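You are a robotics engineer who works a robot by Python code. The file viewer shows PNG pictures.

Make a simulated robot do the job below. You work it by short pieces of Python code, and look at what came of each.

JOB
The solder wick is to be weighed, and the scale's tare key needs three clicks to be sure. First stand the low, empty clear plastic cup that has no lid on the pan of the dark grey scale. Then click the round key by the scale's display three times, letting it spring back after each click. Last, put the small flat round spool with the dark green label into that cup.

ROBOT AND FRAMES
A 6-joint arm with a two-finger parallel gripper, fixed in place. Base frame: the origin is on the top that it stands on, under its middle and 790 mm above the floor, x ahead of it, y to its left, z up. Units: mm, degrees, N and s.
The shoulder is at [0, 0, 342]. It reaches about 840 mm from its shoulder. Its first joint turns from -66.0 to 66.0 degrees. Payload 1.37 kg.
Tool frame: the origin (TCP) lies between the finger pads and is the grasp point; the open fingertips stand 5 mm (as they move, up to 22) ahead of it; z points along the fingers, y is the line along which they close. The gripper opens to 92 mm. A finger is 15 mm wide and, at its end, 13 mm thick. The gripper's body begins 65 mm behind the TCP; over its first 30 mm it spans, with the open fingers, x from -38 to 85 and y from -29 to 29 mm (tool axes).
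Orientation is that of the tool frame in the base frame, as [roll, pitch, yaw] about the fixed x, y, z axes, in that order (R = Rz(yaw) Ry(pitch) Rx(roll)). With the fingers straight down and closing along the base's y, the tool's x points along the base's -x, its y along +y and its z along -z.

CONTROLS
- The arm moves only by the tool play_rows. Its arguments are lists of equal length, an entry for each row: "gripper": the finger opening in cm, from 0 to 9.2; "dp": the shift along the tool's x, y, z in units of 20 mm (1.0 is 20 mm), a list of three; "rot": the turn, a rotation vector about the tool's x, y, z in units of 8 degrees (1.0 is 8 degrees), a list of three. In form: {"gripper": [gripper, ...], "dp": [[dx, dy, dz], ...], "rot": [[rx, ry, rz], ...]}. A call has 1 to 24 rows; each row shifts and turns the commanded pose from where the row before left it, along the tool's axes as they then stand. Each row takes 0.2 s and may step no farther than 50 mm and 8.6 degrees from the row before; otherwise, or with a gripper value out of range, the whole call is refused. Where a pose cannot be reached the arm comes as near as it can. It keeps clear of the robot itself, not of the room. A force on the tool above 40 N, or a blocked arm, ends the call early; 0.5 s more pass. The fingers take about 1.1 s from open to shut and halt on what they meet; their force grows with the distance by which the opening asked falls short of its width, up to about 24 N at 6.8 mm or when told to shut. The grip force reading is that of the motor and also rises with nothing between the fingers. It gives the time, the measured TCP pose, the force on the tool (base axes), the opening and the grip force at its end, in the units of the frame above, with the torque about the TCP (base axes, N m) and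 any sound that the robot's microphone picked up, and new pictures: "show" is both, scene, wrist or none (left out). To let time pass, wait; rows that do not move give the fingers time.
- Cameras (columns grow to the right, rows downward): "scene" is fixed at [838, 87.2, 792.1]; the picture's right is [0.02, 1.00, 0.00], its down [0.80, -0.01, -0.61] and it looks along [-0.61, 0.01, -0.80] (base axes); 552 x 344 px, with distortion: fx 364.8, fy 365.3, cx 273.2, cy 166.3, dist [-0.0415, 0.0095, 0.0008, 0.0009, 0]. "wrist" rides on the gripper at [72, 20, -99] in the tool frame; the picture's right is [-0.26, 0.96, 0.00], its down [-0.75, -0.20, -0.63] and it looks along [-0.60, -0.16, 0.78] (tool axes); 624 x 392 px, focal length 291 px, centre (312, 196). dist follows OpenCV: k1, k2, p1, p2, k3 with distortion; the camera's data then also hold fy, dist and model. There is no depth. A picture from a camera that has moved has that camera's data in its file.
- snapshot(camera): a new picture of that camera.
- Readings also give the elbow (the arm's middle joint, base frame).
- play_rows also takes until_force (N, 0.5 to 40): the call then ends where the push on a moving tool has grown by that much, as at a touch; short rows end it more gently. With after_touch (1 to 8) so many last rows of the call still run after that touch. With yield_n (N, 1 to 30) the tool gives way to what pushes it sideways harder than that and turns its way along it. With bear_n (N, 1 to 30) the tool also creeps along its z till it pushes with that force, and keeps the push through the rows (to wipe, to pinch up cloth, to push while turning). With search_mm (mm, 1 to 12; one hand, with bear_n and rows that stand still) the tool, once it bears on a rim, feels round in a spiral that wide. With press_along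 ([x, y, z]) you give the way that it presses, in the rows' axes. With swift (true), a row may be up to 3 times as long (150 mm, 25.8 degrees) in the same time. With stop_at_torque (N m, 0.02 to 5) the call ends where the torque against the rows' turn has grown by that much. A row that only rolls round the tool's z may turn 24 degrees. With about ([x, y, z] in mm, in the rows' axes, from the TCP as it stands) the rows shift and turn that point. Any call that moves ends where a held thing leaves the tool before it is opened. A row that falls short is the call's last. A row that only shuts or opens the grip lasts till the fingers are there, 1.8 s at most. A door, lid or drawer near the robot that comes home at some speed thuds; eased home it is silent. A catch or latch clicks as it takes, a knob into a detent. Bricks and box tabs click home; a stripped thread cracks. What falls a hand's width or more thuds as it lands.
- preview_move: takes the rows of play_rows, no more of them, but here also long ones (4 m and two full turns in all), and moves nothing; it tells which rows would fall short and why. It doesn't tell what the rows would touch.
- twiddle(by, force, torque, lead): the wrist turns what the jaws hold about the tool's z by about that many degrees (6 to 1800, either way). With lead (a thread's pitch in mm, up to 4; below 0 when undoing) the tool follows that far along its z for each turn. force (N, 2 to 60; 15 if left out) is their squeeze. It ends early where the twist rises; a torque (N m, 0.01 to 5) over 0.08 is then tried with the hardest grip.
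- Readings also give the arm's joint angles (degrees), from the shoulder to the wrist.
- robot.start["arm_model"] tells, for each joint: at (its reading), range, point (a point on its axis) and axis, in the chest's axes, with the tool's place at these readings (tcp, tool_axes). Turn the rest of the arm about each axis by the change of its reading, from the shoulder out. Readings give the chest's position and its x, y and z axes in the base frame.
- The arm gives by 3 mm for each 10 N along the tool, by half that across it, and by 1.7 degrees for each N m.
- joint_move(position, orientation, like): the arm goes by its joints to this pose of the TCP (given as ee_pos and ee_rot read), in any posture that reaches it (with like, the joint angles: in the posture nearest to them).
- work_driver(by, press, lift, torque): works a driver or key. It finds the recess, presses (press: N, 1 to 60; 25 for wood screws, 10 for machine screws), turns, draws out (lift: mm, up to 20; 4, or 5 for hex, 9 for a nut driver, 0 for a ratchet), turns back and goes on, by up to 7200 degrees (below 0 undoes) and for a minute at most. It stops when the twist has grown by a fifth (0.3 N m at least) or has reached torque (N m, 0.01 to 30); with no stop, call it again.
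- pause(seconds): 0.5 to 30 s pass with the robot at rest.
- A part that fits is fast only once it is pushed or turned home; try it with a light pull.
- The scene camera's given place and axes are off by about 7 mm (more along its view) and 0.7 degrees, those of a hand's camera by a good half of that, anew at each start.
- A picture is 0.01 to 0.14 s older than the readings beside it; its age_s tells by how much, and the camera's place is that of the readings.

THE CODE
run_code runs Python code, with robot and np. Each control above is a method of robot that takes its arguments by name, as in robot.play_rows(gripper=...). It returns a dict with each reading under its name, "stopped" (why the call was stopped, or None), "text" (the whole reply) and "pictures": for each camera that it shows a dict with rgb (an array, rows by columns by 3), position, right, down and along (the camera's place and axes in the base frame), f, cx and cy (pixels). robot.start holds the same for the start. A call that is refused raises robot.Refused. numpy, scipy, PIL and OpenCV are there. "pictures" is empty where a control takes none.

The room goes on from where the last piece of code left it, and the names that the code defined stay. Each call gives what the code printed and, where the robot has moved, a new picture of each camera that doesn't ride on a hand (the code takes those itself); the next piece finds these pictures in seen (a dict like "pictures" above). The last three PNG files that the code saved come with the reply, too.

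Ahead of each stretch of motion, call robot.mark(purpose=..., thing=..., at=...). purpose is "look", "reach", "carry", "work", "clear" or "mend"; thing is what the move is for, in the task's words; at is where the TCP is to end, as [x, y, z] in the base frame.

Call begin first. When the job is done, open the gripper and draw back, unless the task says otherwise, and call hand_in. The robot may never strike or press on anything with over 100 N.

Request:
begin()

```text
The code runs in /workdir/runs/start0.
clock: 0.0
ee_pos: [367.1, 112.6, 301.8]
ee_rot: [-180.0, -0.1, -180.0]
contact_force: [0.3, 0.0, 0.6]
wrist_torque: [-0.01, -0.01, 0.0]
grip_width: 92.1
grasp_force: 0.1
joint angles: [-17.2, 21.3, 0.0, 111.8, 0.0, 46.9, 17.2]
elbow: [150.8, 47.8, 668.4]
chest position: [-0.6, -0.3, 342.9]
chest axes: [[1.0, -0.0002, 0.0], [0.0002, 1.0, 0.0], [0.0, 0.0, 1.0]]
at 0 s; pictures: scene
```

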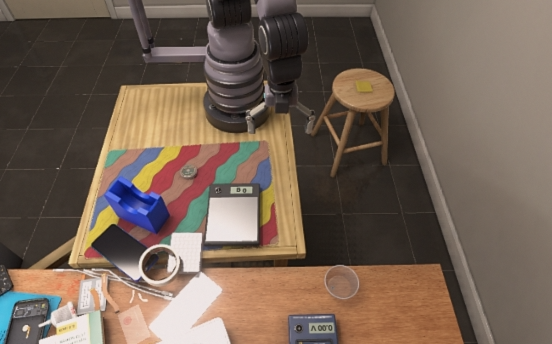

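```python
from PIL import Image
import cv2
print(robot.start.keys())
print(robot.start['text'])
print(robot.start['arm_model'])
s=robot.snapshot(camera='scene'); w=robot.snapshot(camera='wrist')
print(s.keys()); 
S=s['pictures']['scene']; W=w['pictures']['wrist']
for p in (S,W): print({k:v for k,v in p.items() if k!='rgb'})
def up(img,box,k,name):
    x0,y0,x1,y1=box
    Image.fromarray(img[y0:y1,x0:x1]).resize(((x1-x0)*k,(y1-y0)*k),Image.BICUBIC).save(name)
up(S['rgb'],(0,0,552,344),3,'s.png')
up(W['rgb'],(0,0,624,392),2,'w.png')
up(S['rgb'],(160,150,380,320),6,'s2.png')
```

```text
dict_keys(['stopped', 'text', 'clock', 'ee_pos', 'ee_rot', 'contact_force', 'wrist_torque', 'grip_width', 'grasp_force', 'joint angles', 'elbow', 'chest position', 'chest axes', 'pictures', 'arm_model'])
clock: 0.0
ee_pos: [367.1, 112.6, 301.8]
ee_rot: [-180.0, -0.1, -180.0]
contact_force: [0.3, 0.0, 0.6]
wrist_torque: [-0.01, -0.01, 0.0]
grip_width: 92.1
grasp_force: 0.1
joint angles: [-17.2, 21.3, 0.0, 111.8, 0.0, 46.9, 17.2]
elbow: [150.8, 47.8, 668.4]
chest position: [-0.6, -0.3, 342.9]
chest axes: [[1.0, -0.0002, 0.0], [0.0002, 1.0, 0.0], [0.0, 0.0, 1.0]]
{'at': [-17.19, 21.27, 0.0, 111.84, -0.02, 46.89, 17.22], 'range': [[-64.0, 64.0], [-84.0, 118.0], [0.0, 0.0], [2.0, 147.0], [-164.0, 164.0], [-115.0, 115.0], [-172.0, 172.0]], 'point': [[0.0, 0.0, -122.0], [0.0, 0.0, 0.0], [37.3, 11.5, 100.2], [151.3, 46.8, 323.0], [234.1, 72.4, 283.6], [367.6, 113.8, 152.8], [367.6, 113.7, 84.8]], 'axis': [[0.0, 0.0, -1.0], [-0.2956, 0.9553, 0.0], [0.0, 0.0, 0.0], [-0.2956, 0.9553, 0.0], [0.6975, 0.2158, -0.6834], [-0.2959, 0.9552, -0.0003], [0.0002, -0.0002, -1.0]], 'slides': [False, False, False, False, False, False, False], 'tcp': [367.6, 113.7, -41.2], 'tool_axes': [[-1.0, 0.0002, -0.0002], [0.0002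, 1.0, -0.0002], [0.0002, -0.0002, -1.0]]}
dict_keys(['stopped', 'text', 'taken', 'pictures'])
{'position': array([838. ,  87.2, 792.1]), 'right': array([0.0159, 0.9999, 0.    ]), 'down': array([ 0.795 , -0.0126, -0.6065]), 'along': array([-0.6064,  0.0096, -0.7951]), 'f': 364.8, 'cx': 273.2, 'cy': 166.3, 'fy': 365.3, 'dist': array([-0.0415,  0.0095,  0.0008,  0.0009,  0.    ]), 'model': 'radial', 'age_s': 0.023}
{'position': array([295.6, 133.4, 399.4]), 'right': array([0.262 , 0.9651, 0.0014]), 'down': array([ 0.7529, -0.2053,  0.6254]), 'along': array([ 0.6039, -0.1627, -0.7803]), 'f': 291.0, 'cx': 312.0, 'cy': 196.0, 'age_s': 0.026}
at 0 s; pictures: s.png, w.png, s2.png
```

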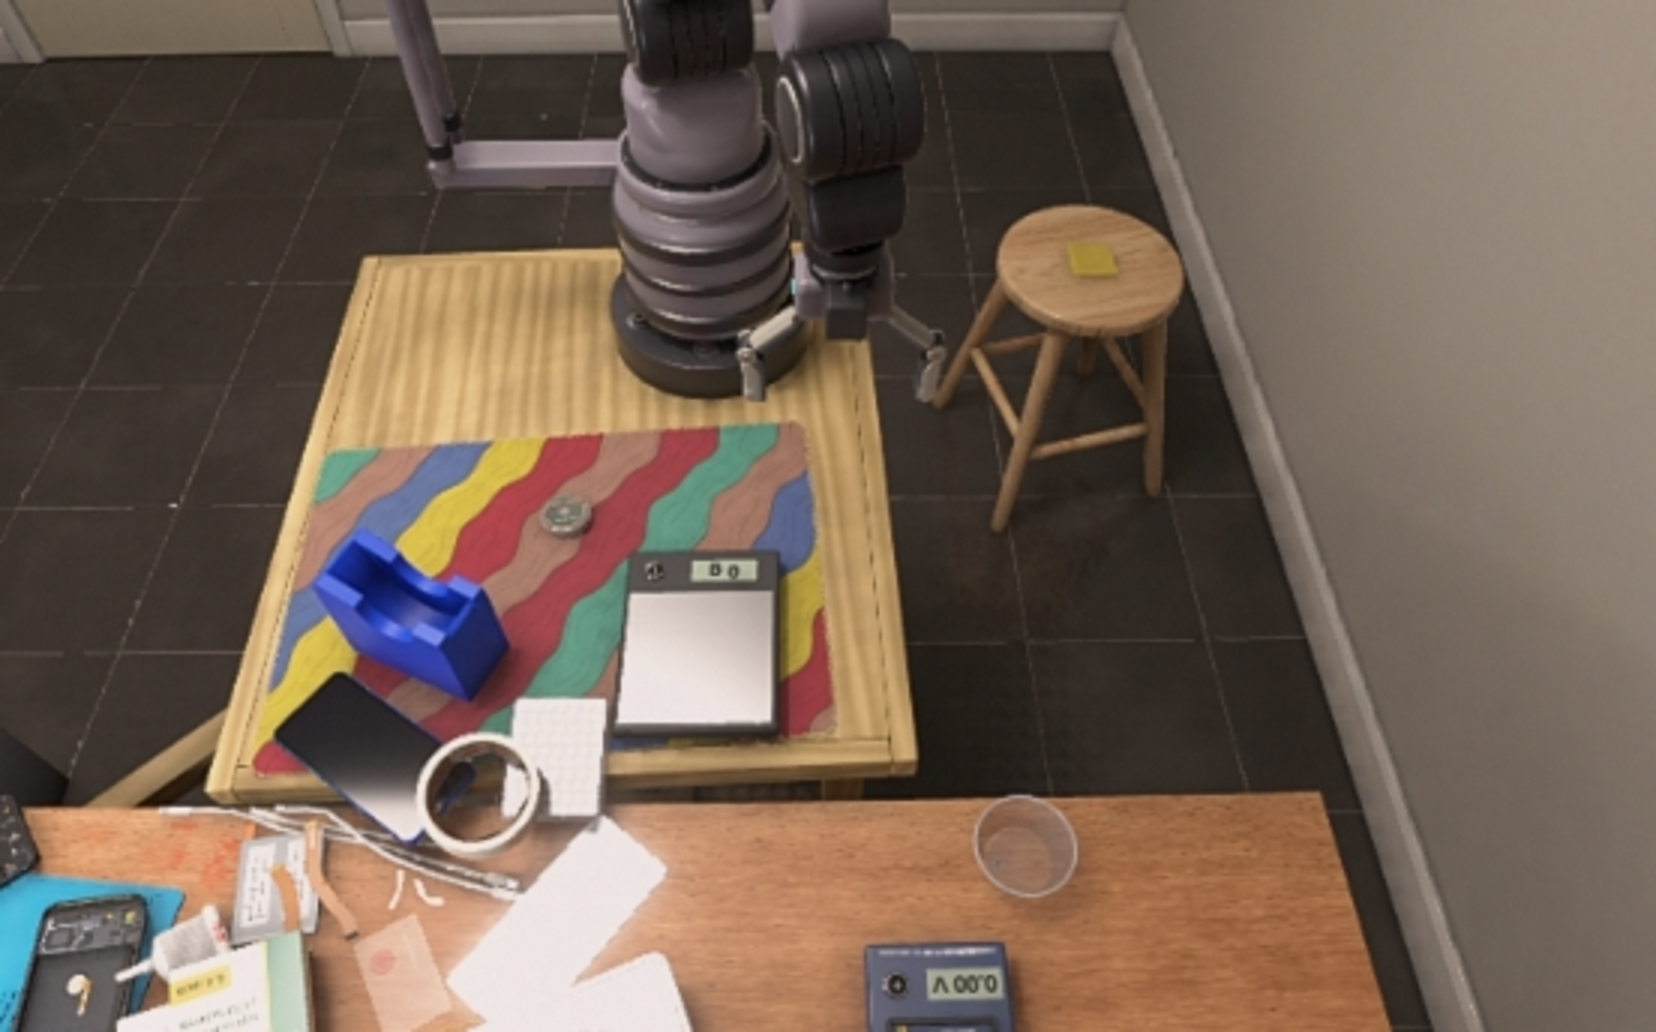

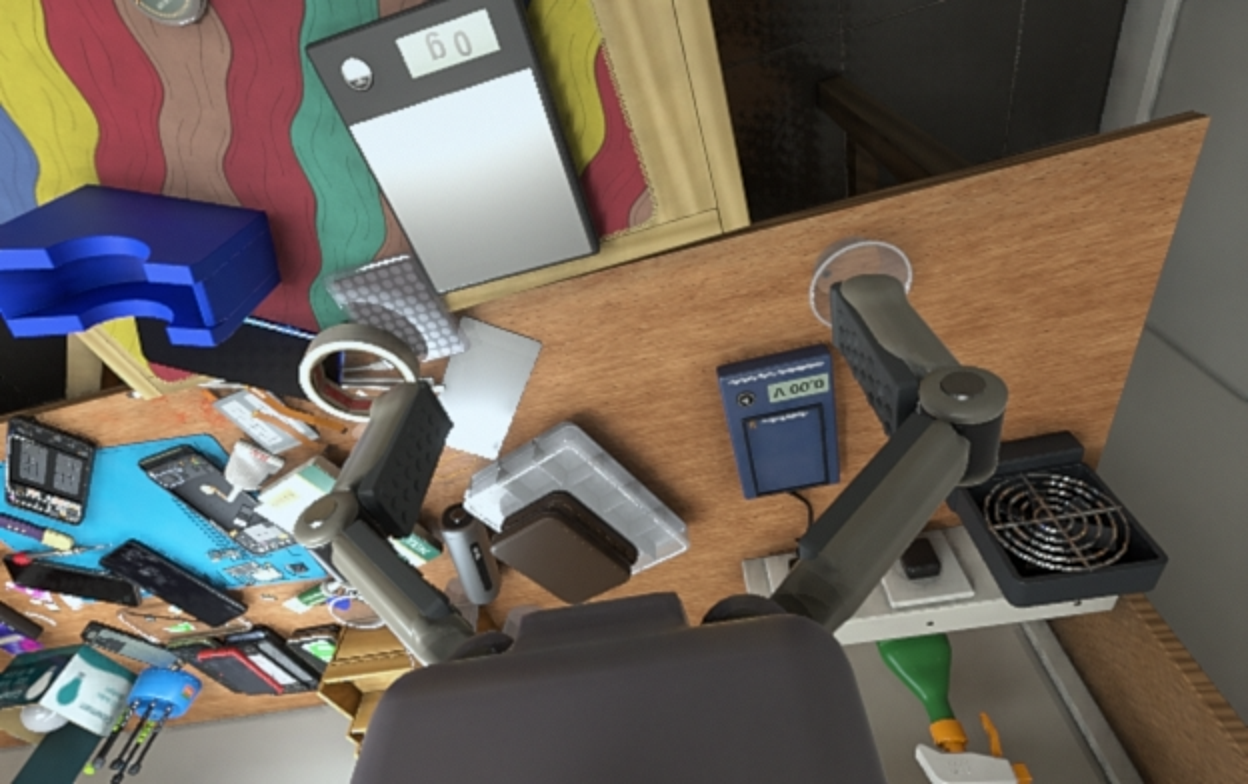

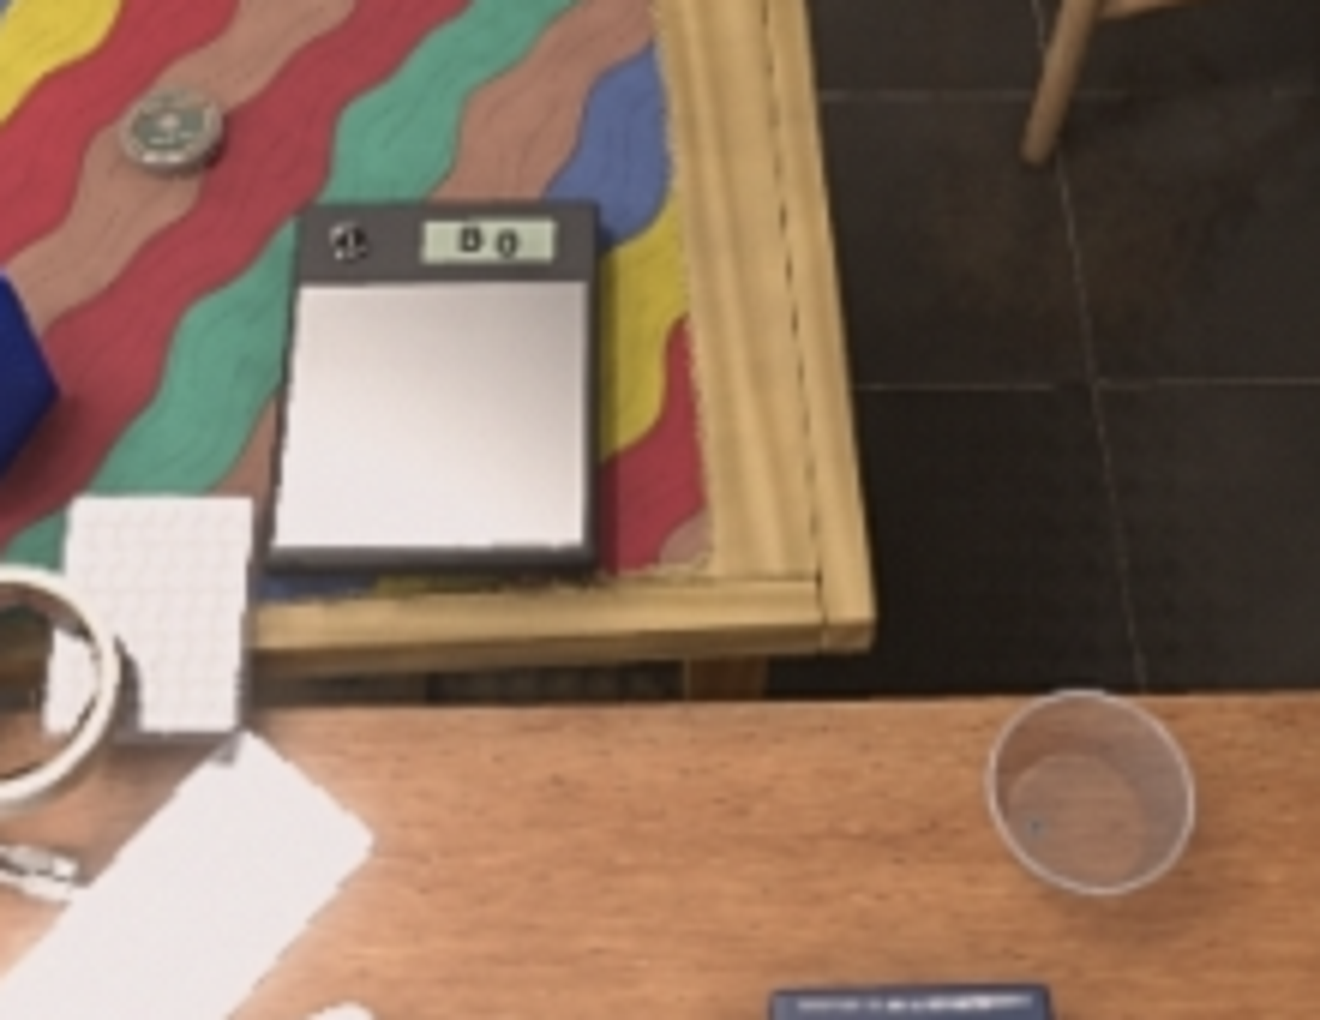

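```python
S0,W0=S,W
def ray(P,u,v):
    fy=P.get('fy',P['f'])
    K=np.array([[P['f'],0,P['cx']],[0,fy,P['cy']],[0,0,1.]])
    d=P.get('dist',None)
    if d is None: d=np.zeros(5)
    xy=cv2.undistortPoints(np.array([[[u,v]]],float),K,np.array(d,float))[0,0]
    r=xy[0]*np.array(P['right'])+xy[1]*np.array(P['down'])+np.array(P['along'])
    return np.array(P['position'],float), r/np.linalg.norm(r)
def onz(P,u,v,z):
    o,r=ray(P,u,v); return o+r*(z-o[2])/r[2]
def proj(P,X):
    X=np.atleast_2d(np.array(X,float))-P['position']
    c=np.stack([X@P['right'],X@P['down'],X@P['along']],1)
    fy=P.get('fy',P['f'])
    K=np.array([[P['f'],0,P['cx']],[0,fy,P['cy']],[0,0,1.]])
    d=P.get('dist',None)
    if d is None: d=np.zeros(5)
    return cv2.projectPoints(c,np.zeros(3),np.zeros(3),K,np.array(d,float))[0][:,0]
def tri(obs):
    A=np.zeros((3,3));b=np.zeros(3);rs=[]
    for P,u,v in obs:
        o,r=ray(P,u,v);M=np.eye(3)-np.outer(r,r);A+=M;b+=M@o;rs.append((o,M))
    X=np.linalg.solve(A,b)
    return X.round(1),[round(float(np.linalg.norm(M@(X-o))),1) for o,M in rs]
from PIL import ImageDraw
def upg(img,box,k,name,step=10,pts=None):
    x0,y0,x1,y1=box
    im=Image.fromarray(img[y0:y1,x0:x1]).resize(((x1-x0)*k,(y1-y0)*k),Image.BICUBIC)
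    d=ImageDraw.Draw(im)
    for x in range((x0+step-1)//step*step,x1,step):
        X=(x-x0+.5)*k; d.line([X,0,X,8],fill=(255,255,0)); d.text((X+2,8),str(x),fill=(255,255,0))
    for y in range((y0+step-1)//step*step,y1,step):
        Y=(y-y0+.5)*k; d.line([0,Y,8,Y],fill=(255,255,0)); d.text((10,Y-5),str(y),fill=(255,255,0))
    if pts is not None:
        for u,v in pts:
            X=(u-x0+.5)*k;Y=(v-y0+.5)*k; d.ellipse([X-1.5,Y-1.5,X+1.5,Y+1.5],fill=(255,0,0))
    im.save(name)
upg(W0['rgb'],(60,0,320,160),5,'a.png')
upg(W0['rgb'],(350,100,480,260),7,'b.png')
upg(S0['rgb'],(280,250,380,344),11,'c.png')
```

```text
at 0 s; pictures: a.png, b.png, c.png
```

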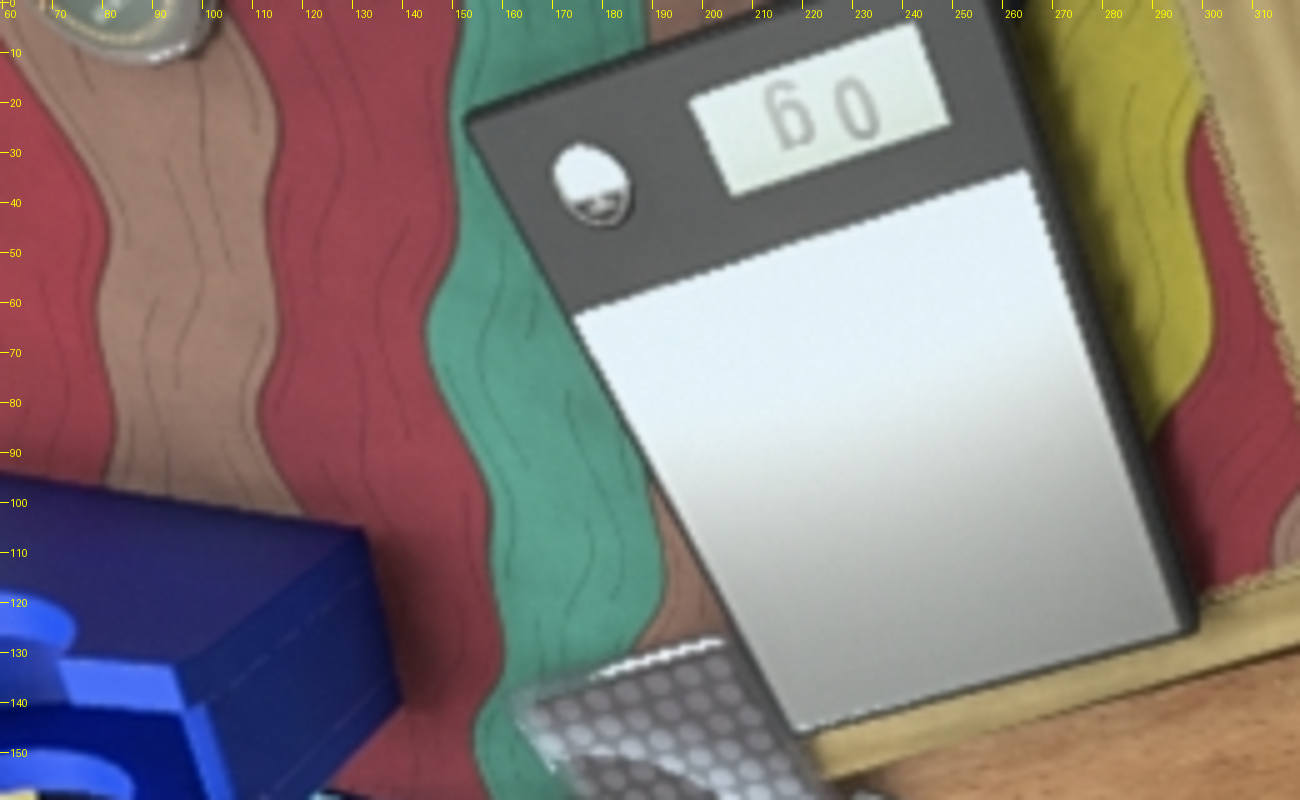

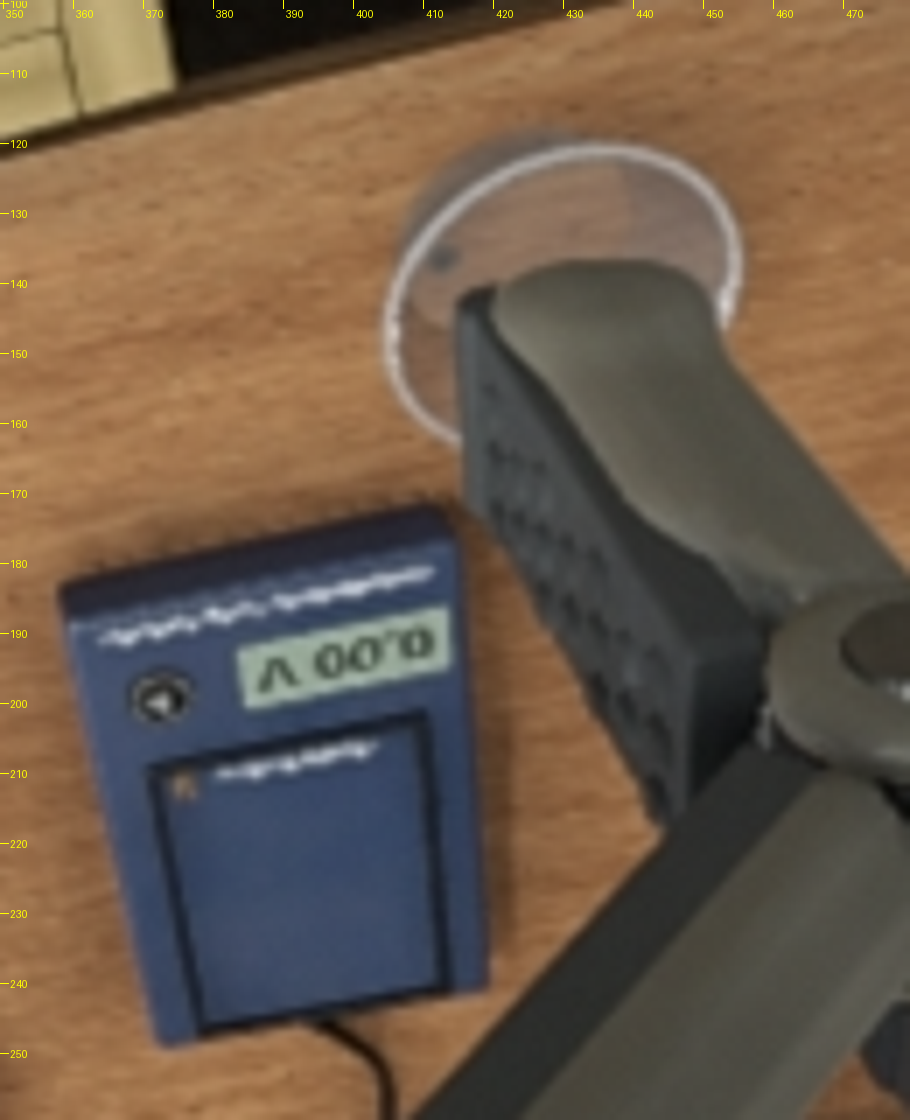

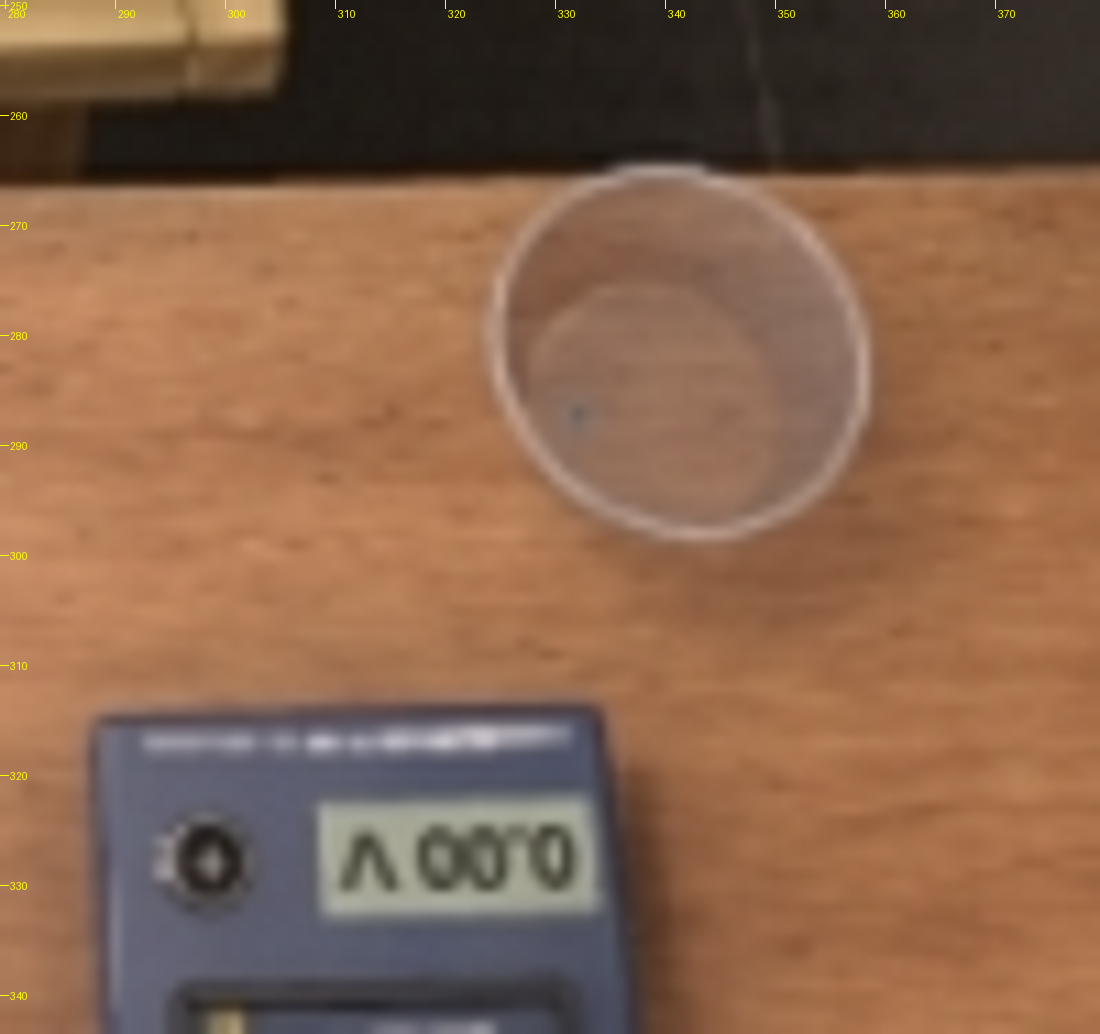

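```python
upg(S0['rgb'],(170,160,280,255),11,'c.png')
def a2(x,y): return (60+x/5-.5, y/5-.5)
def b2(x,y): return (350+x/7-.5, 100+y/7-.5)
def c2(x,y): return (280+x/11-.5, 250+y/11-.5)
def s2(x,y): return (160+x/6-.5,150+y/6-.5)
pairs={'panA':(a2(573,316),s2(300,288)),'panB':(a2(1027,169),s2(587,282)),'panC':(a2(1180,630),s2(582,546)),'panD':(a2(797,733),s2(272,548)),
'dispA':(a2(689,101),s2(424,221)),'dispB':(a2(915,22),s2(555,219)),'dispC':(a2(951,123),s2(553,261)),'dispD':(a2(732,197),s2(422,263)),
'key':(a2(592,185),s2(349,242)),'spot':(b2(442,258),c2(578,413)),'vkey':(b2(160,699),c2(209,860)),
'vA':(b2(237,649),c2(318,804)),'vB':(b2(447,606),c2(592,797)),'vC':(b2(450,668),c2(600,909)),'vD':(b2(245,711),c2(322,915))}
for k,(w_,s_) in pairs.items(): print(k,tri([(W0,*w_),(S0,*s_)]))
from scipy.optimize import least_squares
rimS=[c2(*p) for p in [(660,171),(580,191),(520,252),(496,330),(513,412),(580,495),(700,535),(790,510),(848,440),(864,365),(835,272),(760,198)]]
rimW=[b2(*p) for p in [(600,149),(520,165),(450,210),(405,270),(391,340),(410,405),(450,435),(680,170),(722,215),(735,270),(722,320)]]
def fitc(obs,x0):
    def f(p):
        return np.concatenate([[np.linalg.norm(onz(P,u,v,p[2])[:2]-p[:2])-p[3] for u,v in pts] for P,pts in obs])
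    r=least_squares(f,x0); return r.x.round(1), r.fun.round(1)
print(fitc([(S0,rimS),(W0,rimW)],[550,230,30,35]))
print('spool',[onz(S0,*s2(171,127),z) for z in (0,10,15)])
```

```text
panA (array([343.1, -61.6,  13.4]), [4.5, 4.5])
panB (array([342.5,  59.6,  16.5]), [4.6, 4.6])
panC (array([462.5,  59.3,  15.8]), [5.0, 5.0])
panD (array([463.4, -60.4,  16.5]), [5.3, 5.3])
dispA (array([309.1, -11. ,  12.7]), [4.7, 4.7])
dispB (array([309. ,  45.5,  13.9]), [4.7, 4.7])
dispC (array([329.4,  45.1,  12.3]), [4.8, 4.8])
dispD (array([329.8, -11. ,  11.8]), [4.5, 4.5])
key (array([318.5, -42.8,  10.8]), [4.9, 4.9])
spot (array([554.7, 231. , -36.5]), [4.6, 4.6])
vkey (array([648.5, 147.3,  -9.9]), [4.7, 4.7])
vA (array([638.3, 168.7, -11.2]), [4.6, 4.6])
vB (array([637.8, 221.1, -10.6]), [4.5, 4.5])
vC (array([658. , 220.5, -10.3]), [4.8, 4.8])
vD (array([658.5, 168.1, -10.1]), [4.8, 4.8])
(array([553.6, 247.4,  -2.1,  37.1]), array([-0.3,  1.8,  3.1,  4.6,  4.7,  3.9,  1.4, -1.2, -4.1, -4.9, -4.9,
       -2.9,  1.4, -0.2, -2.2, -4. , -5.3, -3.8, -3. ,  2.9,  3.9,  4.6,
        4.3]))
spool [array([ 245.03667029, -134.68226745,    0.        ]), array([ 252.52263582, -131.88107735,   10.        ]), array([ 256.26561859, -130.48048231,   15.        ])]
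at 0 s; pictures: c.png
```

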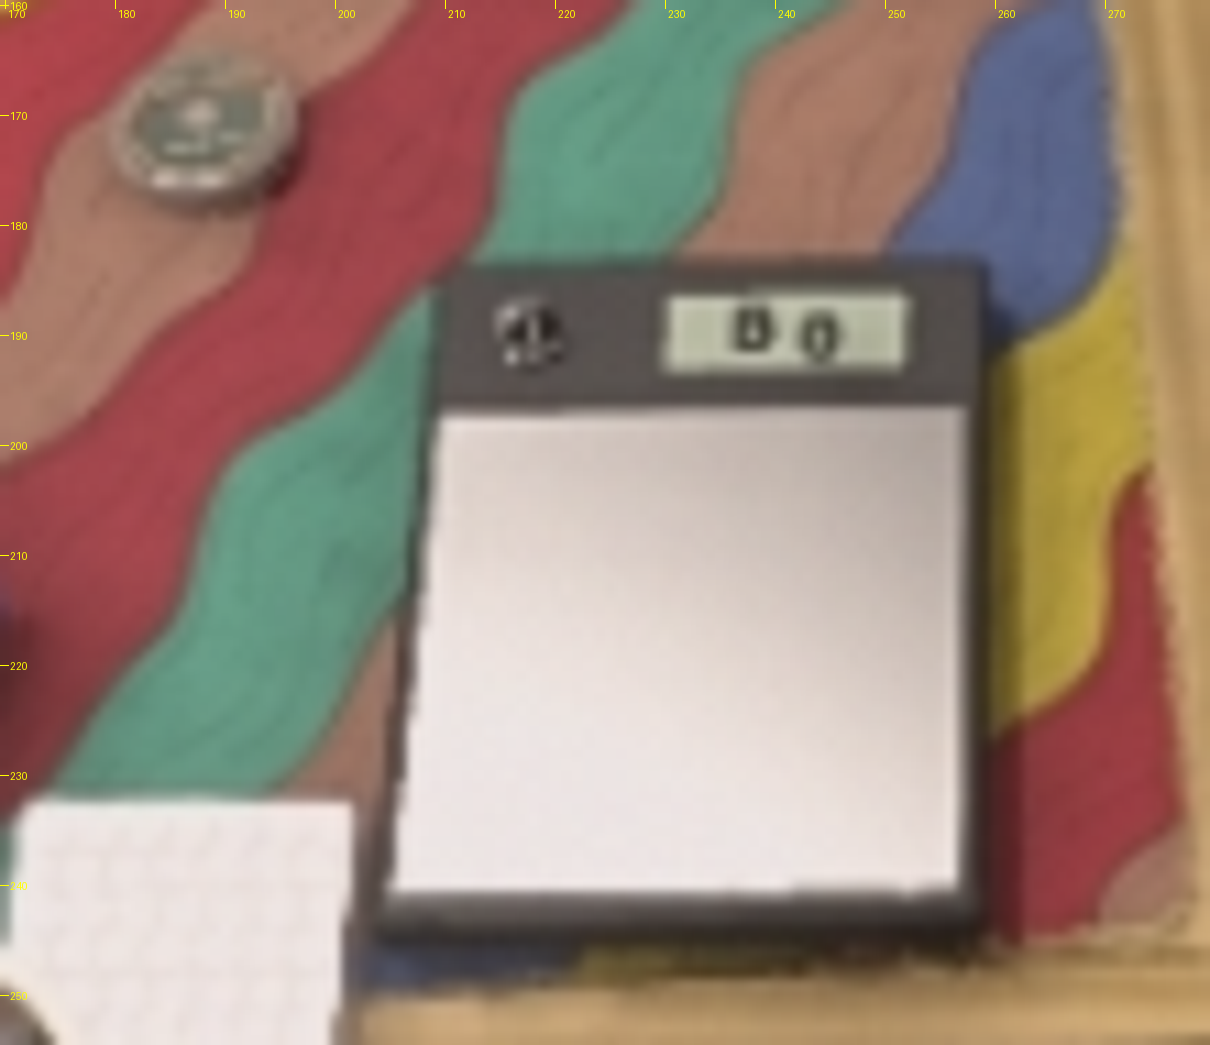

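```python
from scipy.spatial.transform import Rotation as Rot
def Rm(rpy): return Rot.from_euler('xyz',rpy,degrees=True)
def down(yaw=0): return Rot.from_euler('z',yaw,degrees=True)*Rm([180,0,180])
st={'p':np.array(robot.start['ee_pos'],float),'R':Rm(robot.start['ee_rot']),'g':9.2}
LOG=[]
def rows_from(poses,grips):
    p,R=st['p'].copy(),st['R']; dp=[];rot=[]
    for P_,R_ in poses:
        dp.append((R.inv().apply(P_-p)/20).tolist()); rot.append((np.degrees((R.inv()*R_).as_rotvec())/8).tolist())
        p,R=np.array(P_,float),R_
    return dict(gripper=[float(g) for g in grips],dp=dp,rot=rot)
def path(way,R1=None,g1=None,v=36,n=None,rs=(0,1),gs=(0,1),round_=30):
    pts=[st['p']]+[np.array(w,float) for w in way]
    # rounded polyline
    D=[pts[0]]
    for i in range(1,len(pts)-1):
        a,b,c=pts[i-1],pts[i],pts[i+1]
        ra=min(round_,np.linalg.norm(a-b)/2); rc=min(round_,np.linalg.norm(c-b)/2)
        A=b+(a-b)/np.linalg.norm(a-b)*ra; C=b+(c-b)/np.linalg.norm(c-b)*rc
        for t in np.linspace(0,1,15): D.append((1-t)**2*A+2*t*(1-t)*b+t*t*C)
    D.append(pts[-1]); D=np.array(D)
    s=np.r_[0,np.cumsum(np.linalg.norm(np.diff(D,axis=0),axis=1))]; L=s[-1]
    R0=st['R']; R1=R0 if R1 is None else R1
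    rv=(R0.inv()*R1).as_rotvec(); ang=np.degrees(np.linalg.norm(rv))
    if n is None: n=int(max(2,np.ceil(L/v*1.35),np.ceil(ang/8*1.4/(rs[1]-rs[0]))))
    t=np.arange(1,n+1)/n
    tt=np.linspace(0,1,1001); vel=np.minimum(1,np.minimum(tt/.25,(1-tt)/.25)); cum=np.cumsum(vel); cum/=cum[-1]
    u=np.interp(t,tt,cum)
    g0=st['g']; g1=g0 if g1 is None else g1
    poses=[];gr=[]
    for ui,ti in zip(u,t):
        P_=np.array([np.interp(ui*L,s,D[:,k]) for k in range(3)])
        ur=np.interp(np.clip((ti-rs[0])/(rs[1]-rs[0]),0,1),tt,cum)
        poses.append((P_,R0*Rot.from_rotvec(rv*ur)))
        gr.append(g1 if ti>gs[0] else g0)
    return poses,gr
def play(poses,gr,show='none',**kw):
    rows=rows_from(poses,gr)
    r=robot.play_rows(**rows,show=show,**kw)
    if r['stopped'] is None: st['p'],st['R']=np.array(poses[-1][0],float),poses[-1][1]
    else: st['p'],st['R']=np.array(r['ee_pos'],float),Rm(r['ee_rot'])
    st['g']=gr[-1]; LOG.append(r); print(r['text']); return r
def snap():
    return robot.snapshot(camera='wrist')['pictures']['wrist'],robot.snapshot(camera='scene')['pictures']['scene']
poses,gr=path([[552,246,75]],down(0))
print(len(poses)); print(robot.preview_move(**rows_from(poses,gr))['text'])
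robot.mark(purpose='reach',thing='low clear plastic cup',at=[552,246,75])
r1=play(poses,gr)
W1,S1=snap()
up(W1['rgb'],(0,0,624,392),2,'w.png')
```

```text
13
every row is in reach
clock: 3.0
ee_pos: [553.0, 246.3, 73.8]
ee_rot: [-179.9, -0.2, -180.0]
contact_force: [-1.3, 0.0, -0.6]
wrist_torque: [0.04, 0.01, 0.01]
grip_width: 92.1
grasp_force: 0.0
joint angles: [-24.0, 75.6, 0.0, 48.5, 0.0, 56.0, 24.0]
elbow: [322.4, 144.7, 403.1]
joints allow a turn about the tool's z of: [140.0, -190.0]
chest position: [-0.6, -0.3, 342.9]
chest axes: [[1.0, 0.0, 0.0], [0.0, 1.0, 0.0], [0.0, 0.0, 1.0]]
at 3 s; pictures: scene, w.png
```

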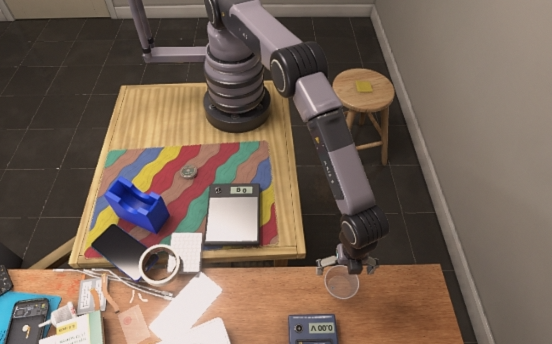

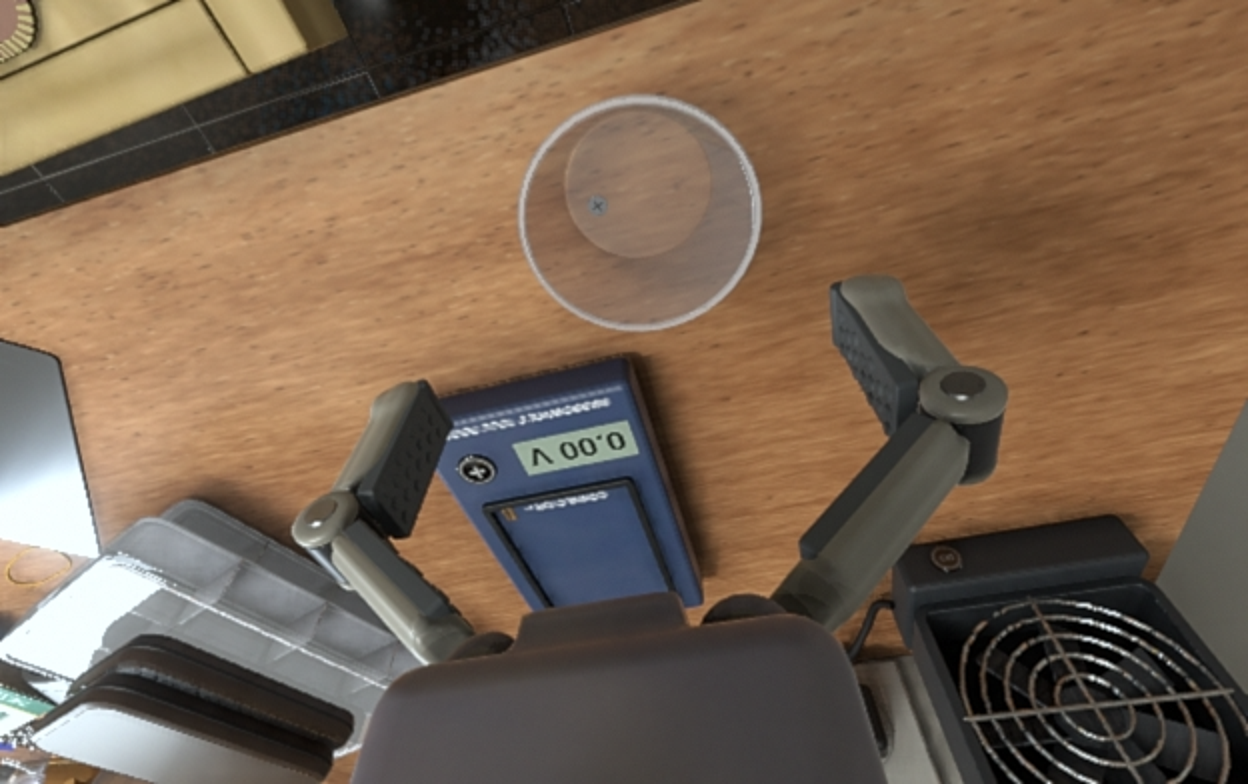

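```python
upg(W1['rgb'],(245,35,395,180),8,'a.png')
upg(W1['rgb'],(210,170,360,310),8,'b.png')
upg(S1['rgb'],(300,220,400,310),11,'c.png')
print({k:v for k,v in W1.items() if k!='rgb'})
```

```text
{'position': array([480.7, 264.7, 174.3]), 'right': array([ 0.2619,  0.9651, -0.0018]), 'down': array([ 0.7539, -0.2035,  0.6246]), 'along': array([ 0.6025, -0.1649, -0.7808]), 'f': 291.0, 'cx': 312.0, 'cy': 196.0, 'age_s': 0.02}
at 3 s; pictures: a.png, b.png, c.png
```

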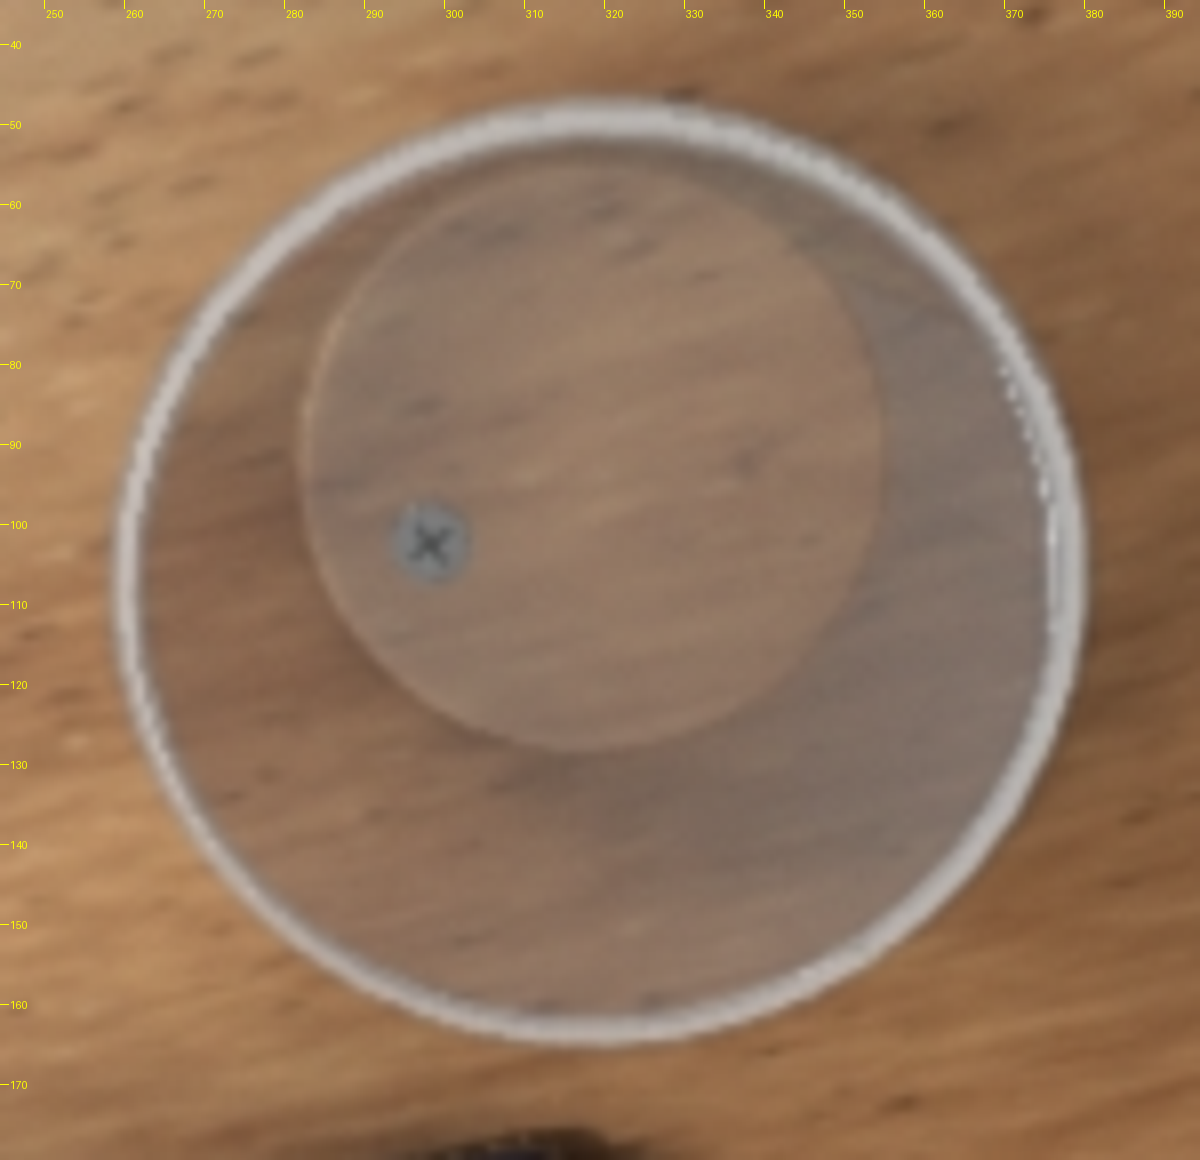

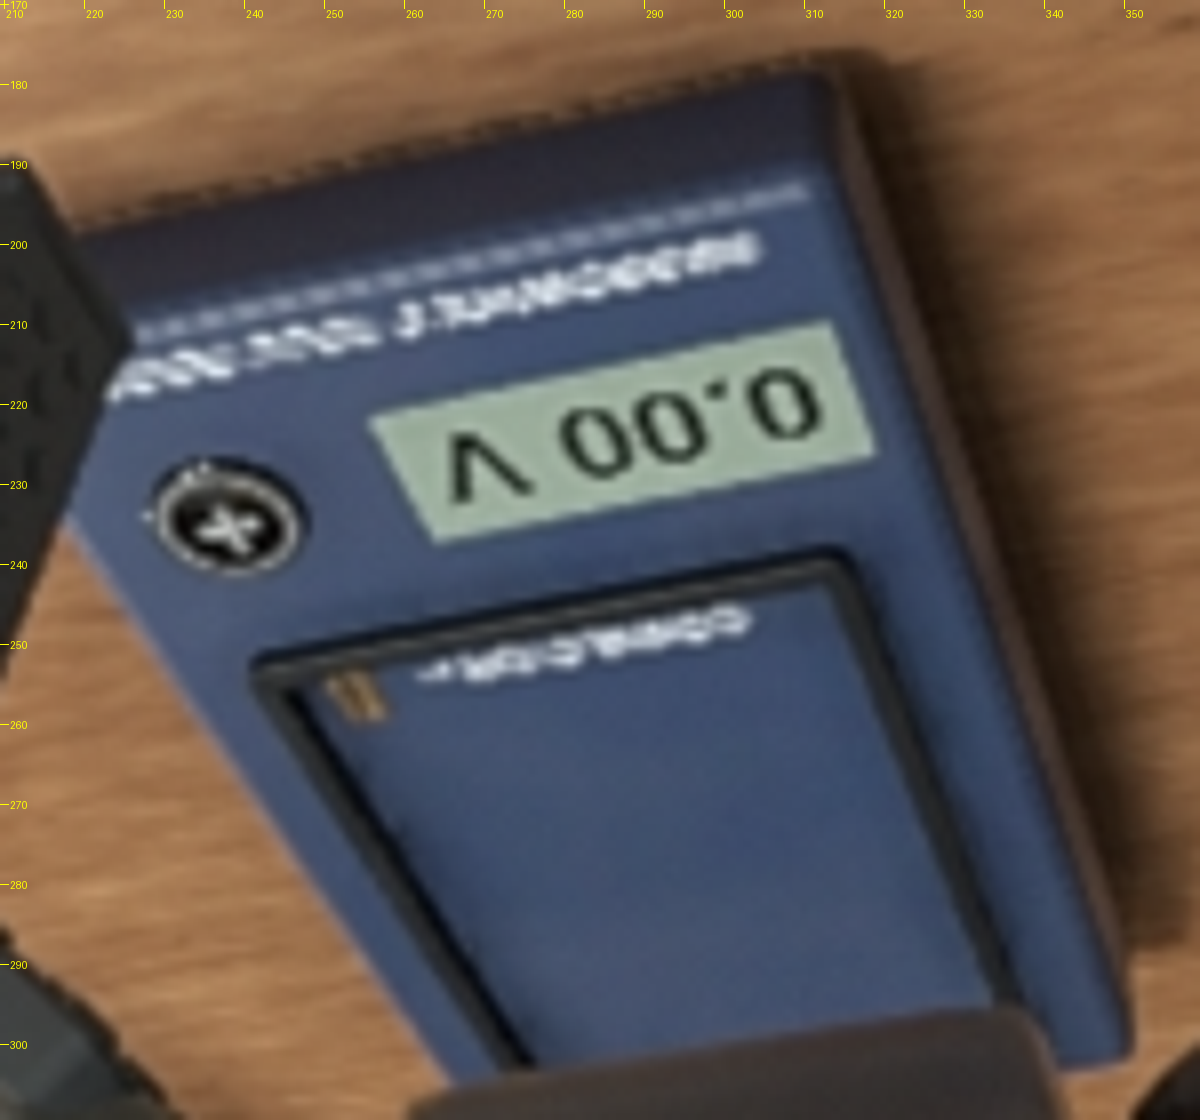

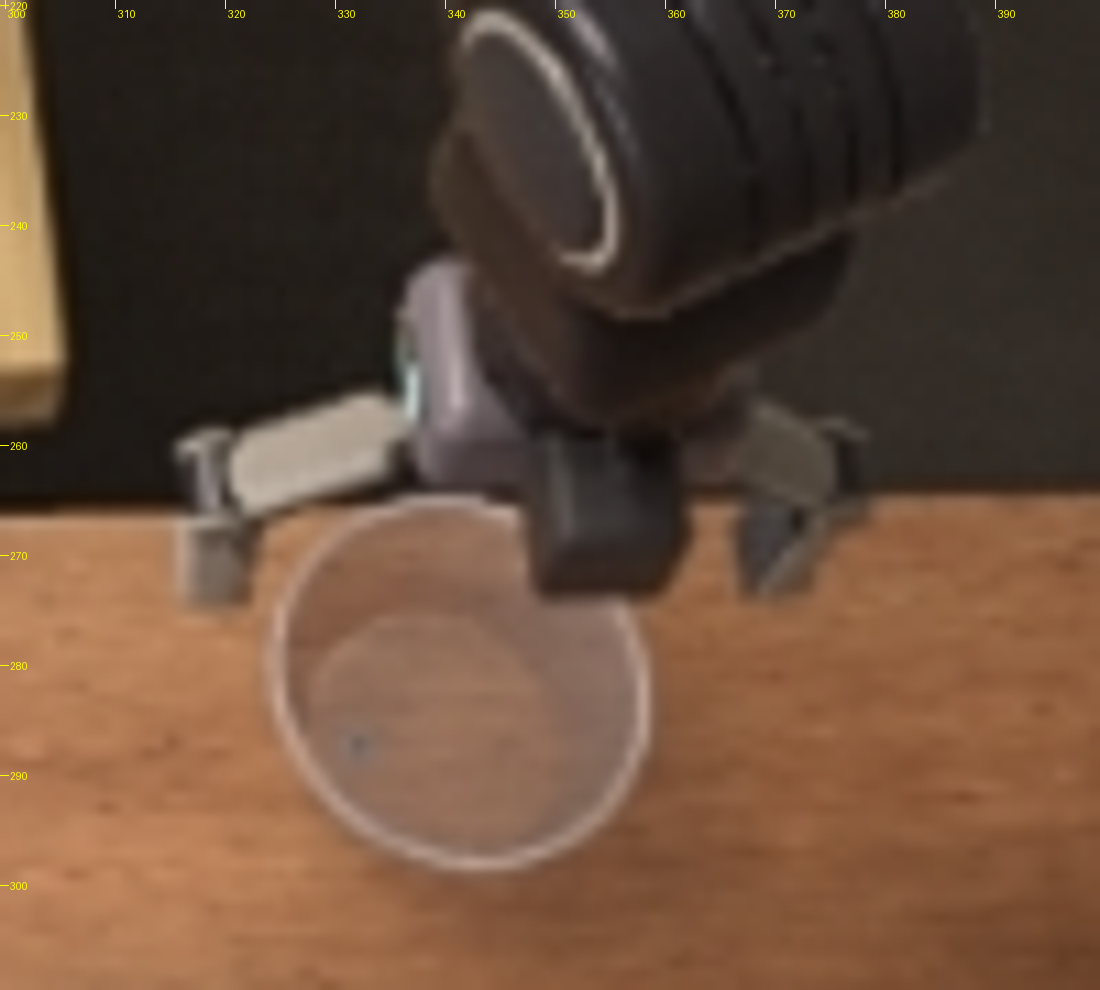

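```python
def a3(x,y): return (245+x/8-.5,35+y/8-.5)
def b3(x,y): return (210+x/8-.5,170+y/8-.5)
def c4(x,y): return (170+x/11-.5,160+y/11-.5)
rimW1=[a3(*p) for p in [(600,119),(440,150),(300,232),(185,365),(127,580),(165,770),(290,935),(440,1012),(600,1031),(800,985),(960,860),(1045,715),(1068,560),(1020,375),(900,215),(760,143)]]
botW1=[a3(*p) for p in [(590,163),(440,208),(340,315),(302,455),(345,615),(440,712),(585,751),(740,708),(845,600),(884,455),(850,300),(750,205)]]
botS=[c2(*p) for p in [(635,283),(560,315),(528,380),(720,310),(772,390),(778,450)]]
for P,n in ((S0,'S'),(W0,'W'),(W1,'W')): P['kind']=n
PT={k:[(W0,*w_),(S0,*s_)] for k,(w_,s_) in pairs.items() if k!='key'}
for k,p in dict(panA=(440,415),panB=(965,406),panC=(959,890),panD=(388,893),dispA=(666,296),dispB=(908,291),dispC=(906,369),dispD=(663,372)).items(): PT[k][1]=(S0,*c4(*p))
PT['spot'].append((W1,*a3(431,543)))
for k,p in dict(vA=(368,419),vB=(830,319),vC=(877,455),vD=(436,545),vkey=(229,522)).items(): PT[k].append((W1,*b3(*p)))
CIR={'rim':([(S0,rimS),(W0,rimW),(W1,rimW1)],[553,247,0,37]),'bot':([(S0,botS),(W1,botW1)],[553,247,-36,27])}
def corr(P,c):
    c=c[:6] if P['kind']=='S' else c[6:12]
    A=np.array([P['right'],P['down'],P['along']]).T
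    U,_,Vt=np.linalg.svd(A);A=U@Vt
    A2=A@Rot.from_rotvec(np.radians(c[3:6])).as_matrix()
    Q=dict(P);Q['position']=np.array(P['position'])+A@c[:3];Q['right'],Q['down'],Q['along']=A2.T
    return Q
def bundle(PT,CIR,extra=None,verbose=True):
    ks=list(PT);cs=list(CIR)
    x0=np.r_[np.zeros(12),np.concatenate([tri(PT[k])[0] for k in ks]),np.concatenate([CIR[k][1] for k in cs])]
    def unpack(x):
        return x[:12],{k:x[12+3*i:15+3*i] for i,k in enumerate(ks)},{k:x[12+3*len(ks)+4*i:16+3*len(ks)+4*i] for i,k in enumerate(cs)}
    def f(x):
        c,X,C=unpack(x);res=[c/np.array([4,4,6,.45,.45,.45,2.3,2.3,3,.25,.25,.25])];cache={}
        def cc(P):
            if id(P) not in cache: cache[id(P)]=corr(P,c)
            return cache[id(P)]
        for k in ks:
            for P,u,v in PT[k]: res.append((proj(cc(P),X[k])[0]-[u,v])/.5)
        for k in cs:
            p=C[k]
            for P,pts in CIR[k][0]:
                Q=cc(P);sc=np.linalg.norm(Q['position']-p[:3])/Q['f']
                res.append(np.array([np.linalg.norm(onz(Q,u,v,p[2])[:2]-p[:2])-p[3] for u,v in pts])/sc/.8)
        if extra: res.append(np.array(extra(c,X,C)))
        return np.concatenate(res)
    r=least_squares(f,x0,loss='soft_l1',f_scale=2)
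    sd=np.sqrt(np.diag(np.linalg.inv(r.jac.T@r.jac)))
    c,X,C=unpack(r.x);c_,X_,C_=unpack(sd)
    if verbose:
        print('cal',c.round(2),c_.round(2),'rms',np.sqrt(np.mean(r.fun**2)).round(2))
        for k in X: print(k,X[k].round(1),X_[k].round(1))
        for k in C: print(k,C[k].round(1),C_[k].round(1))
    return c,X,C
def ex(c,X,C):
    z=lambda ks:[(X[k][2]-np.mean([X[j][2] for j in ks]))/.3 for k in ks]
    return z(['panA','panB','panC','panD'])+z(['dispA','dispB','dispC','dispD'])+z(['vA','vB','vC','vD'])+list((C['rim'][:2]-C['bot'][:2])/.3)
cal,X,C=bundle(PT,CIR,ex)
upg(W1['rgb'],(135,175,245,290),10,'a.png')
upg(W1['rgb'],(400,125,515,250),9,'b.png')
```

```text
cal [ 0.97  0.34  5.26  0.02  0.36 -0.08 -0.23  0.73 -0.42 -0.06 -0.37  0.05] [3.46 3.45 3.29 0.26 0.24 0.25 2.2  2.24 2.78 0.14 0.11 0.19] rms 0.32
panA [343.1 -56.8  19.8] [2.8 2.7 3.2]
panB [342.8  62.3  19.8] [2.6 2.5 3.2]
panC [461.7  61.9  19.8] [2.7 2.5 3.2]
panD [462.4 -56.9  19.8] [2.8 2.6 3.2]
dispA [309.8  -7.5  16.6] [2.7 2.7 3.6]
dispB [309.6  48.4  16.6] [2.7 2.5 3.6]
dispC [329.9  48.3  16.6] [2.7 2.5 3.6]
dispD [330.2  -7.5  16.6] [2.7 2.7 3.6]
spot [555.  232.1 -34.6] [2.6 2.3 3.3]
vkey [647.2 148.2  -7.1] [2.7 2.4 2.9]
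vA [637.  169.2  -8. ] [2.6 2.4 2.9]
vB [636.5 221.4  -8.1] [2.6 2.3 2.9]
vC [657.  221.1  -8.1] [2.6 2.3 2.9]
vD [657.5 169.   -8. ] [2.7 2.4 2.9]
rim [ 5.534e+02  2.478e+02 -3.000e-01  3.690e+01] [2.5 2.3 3.  0.3]
bot [553.4 247.9 -34.9  26.4] [2.5 2.3 3.4 0.3]
at 3 s; pictures: a.png, b.png
```

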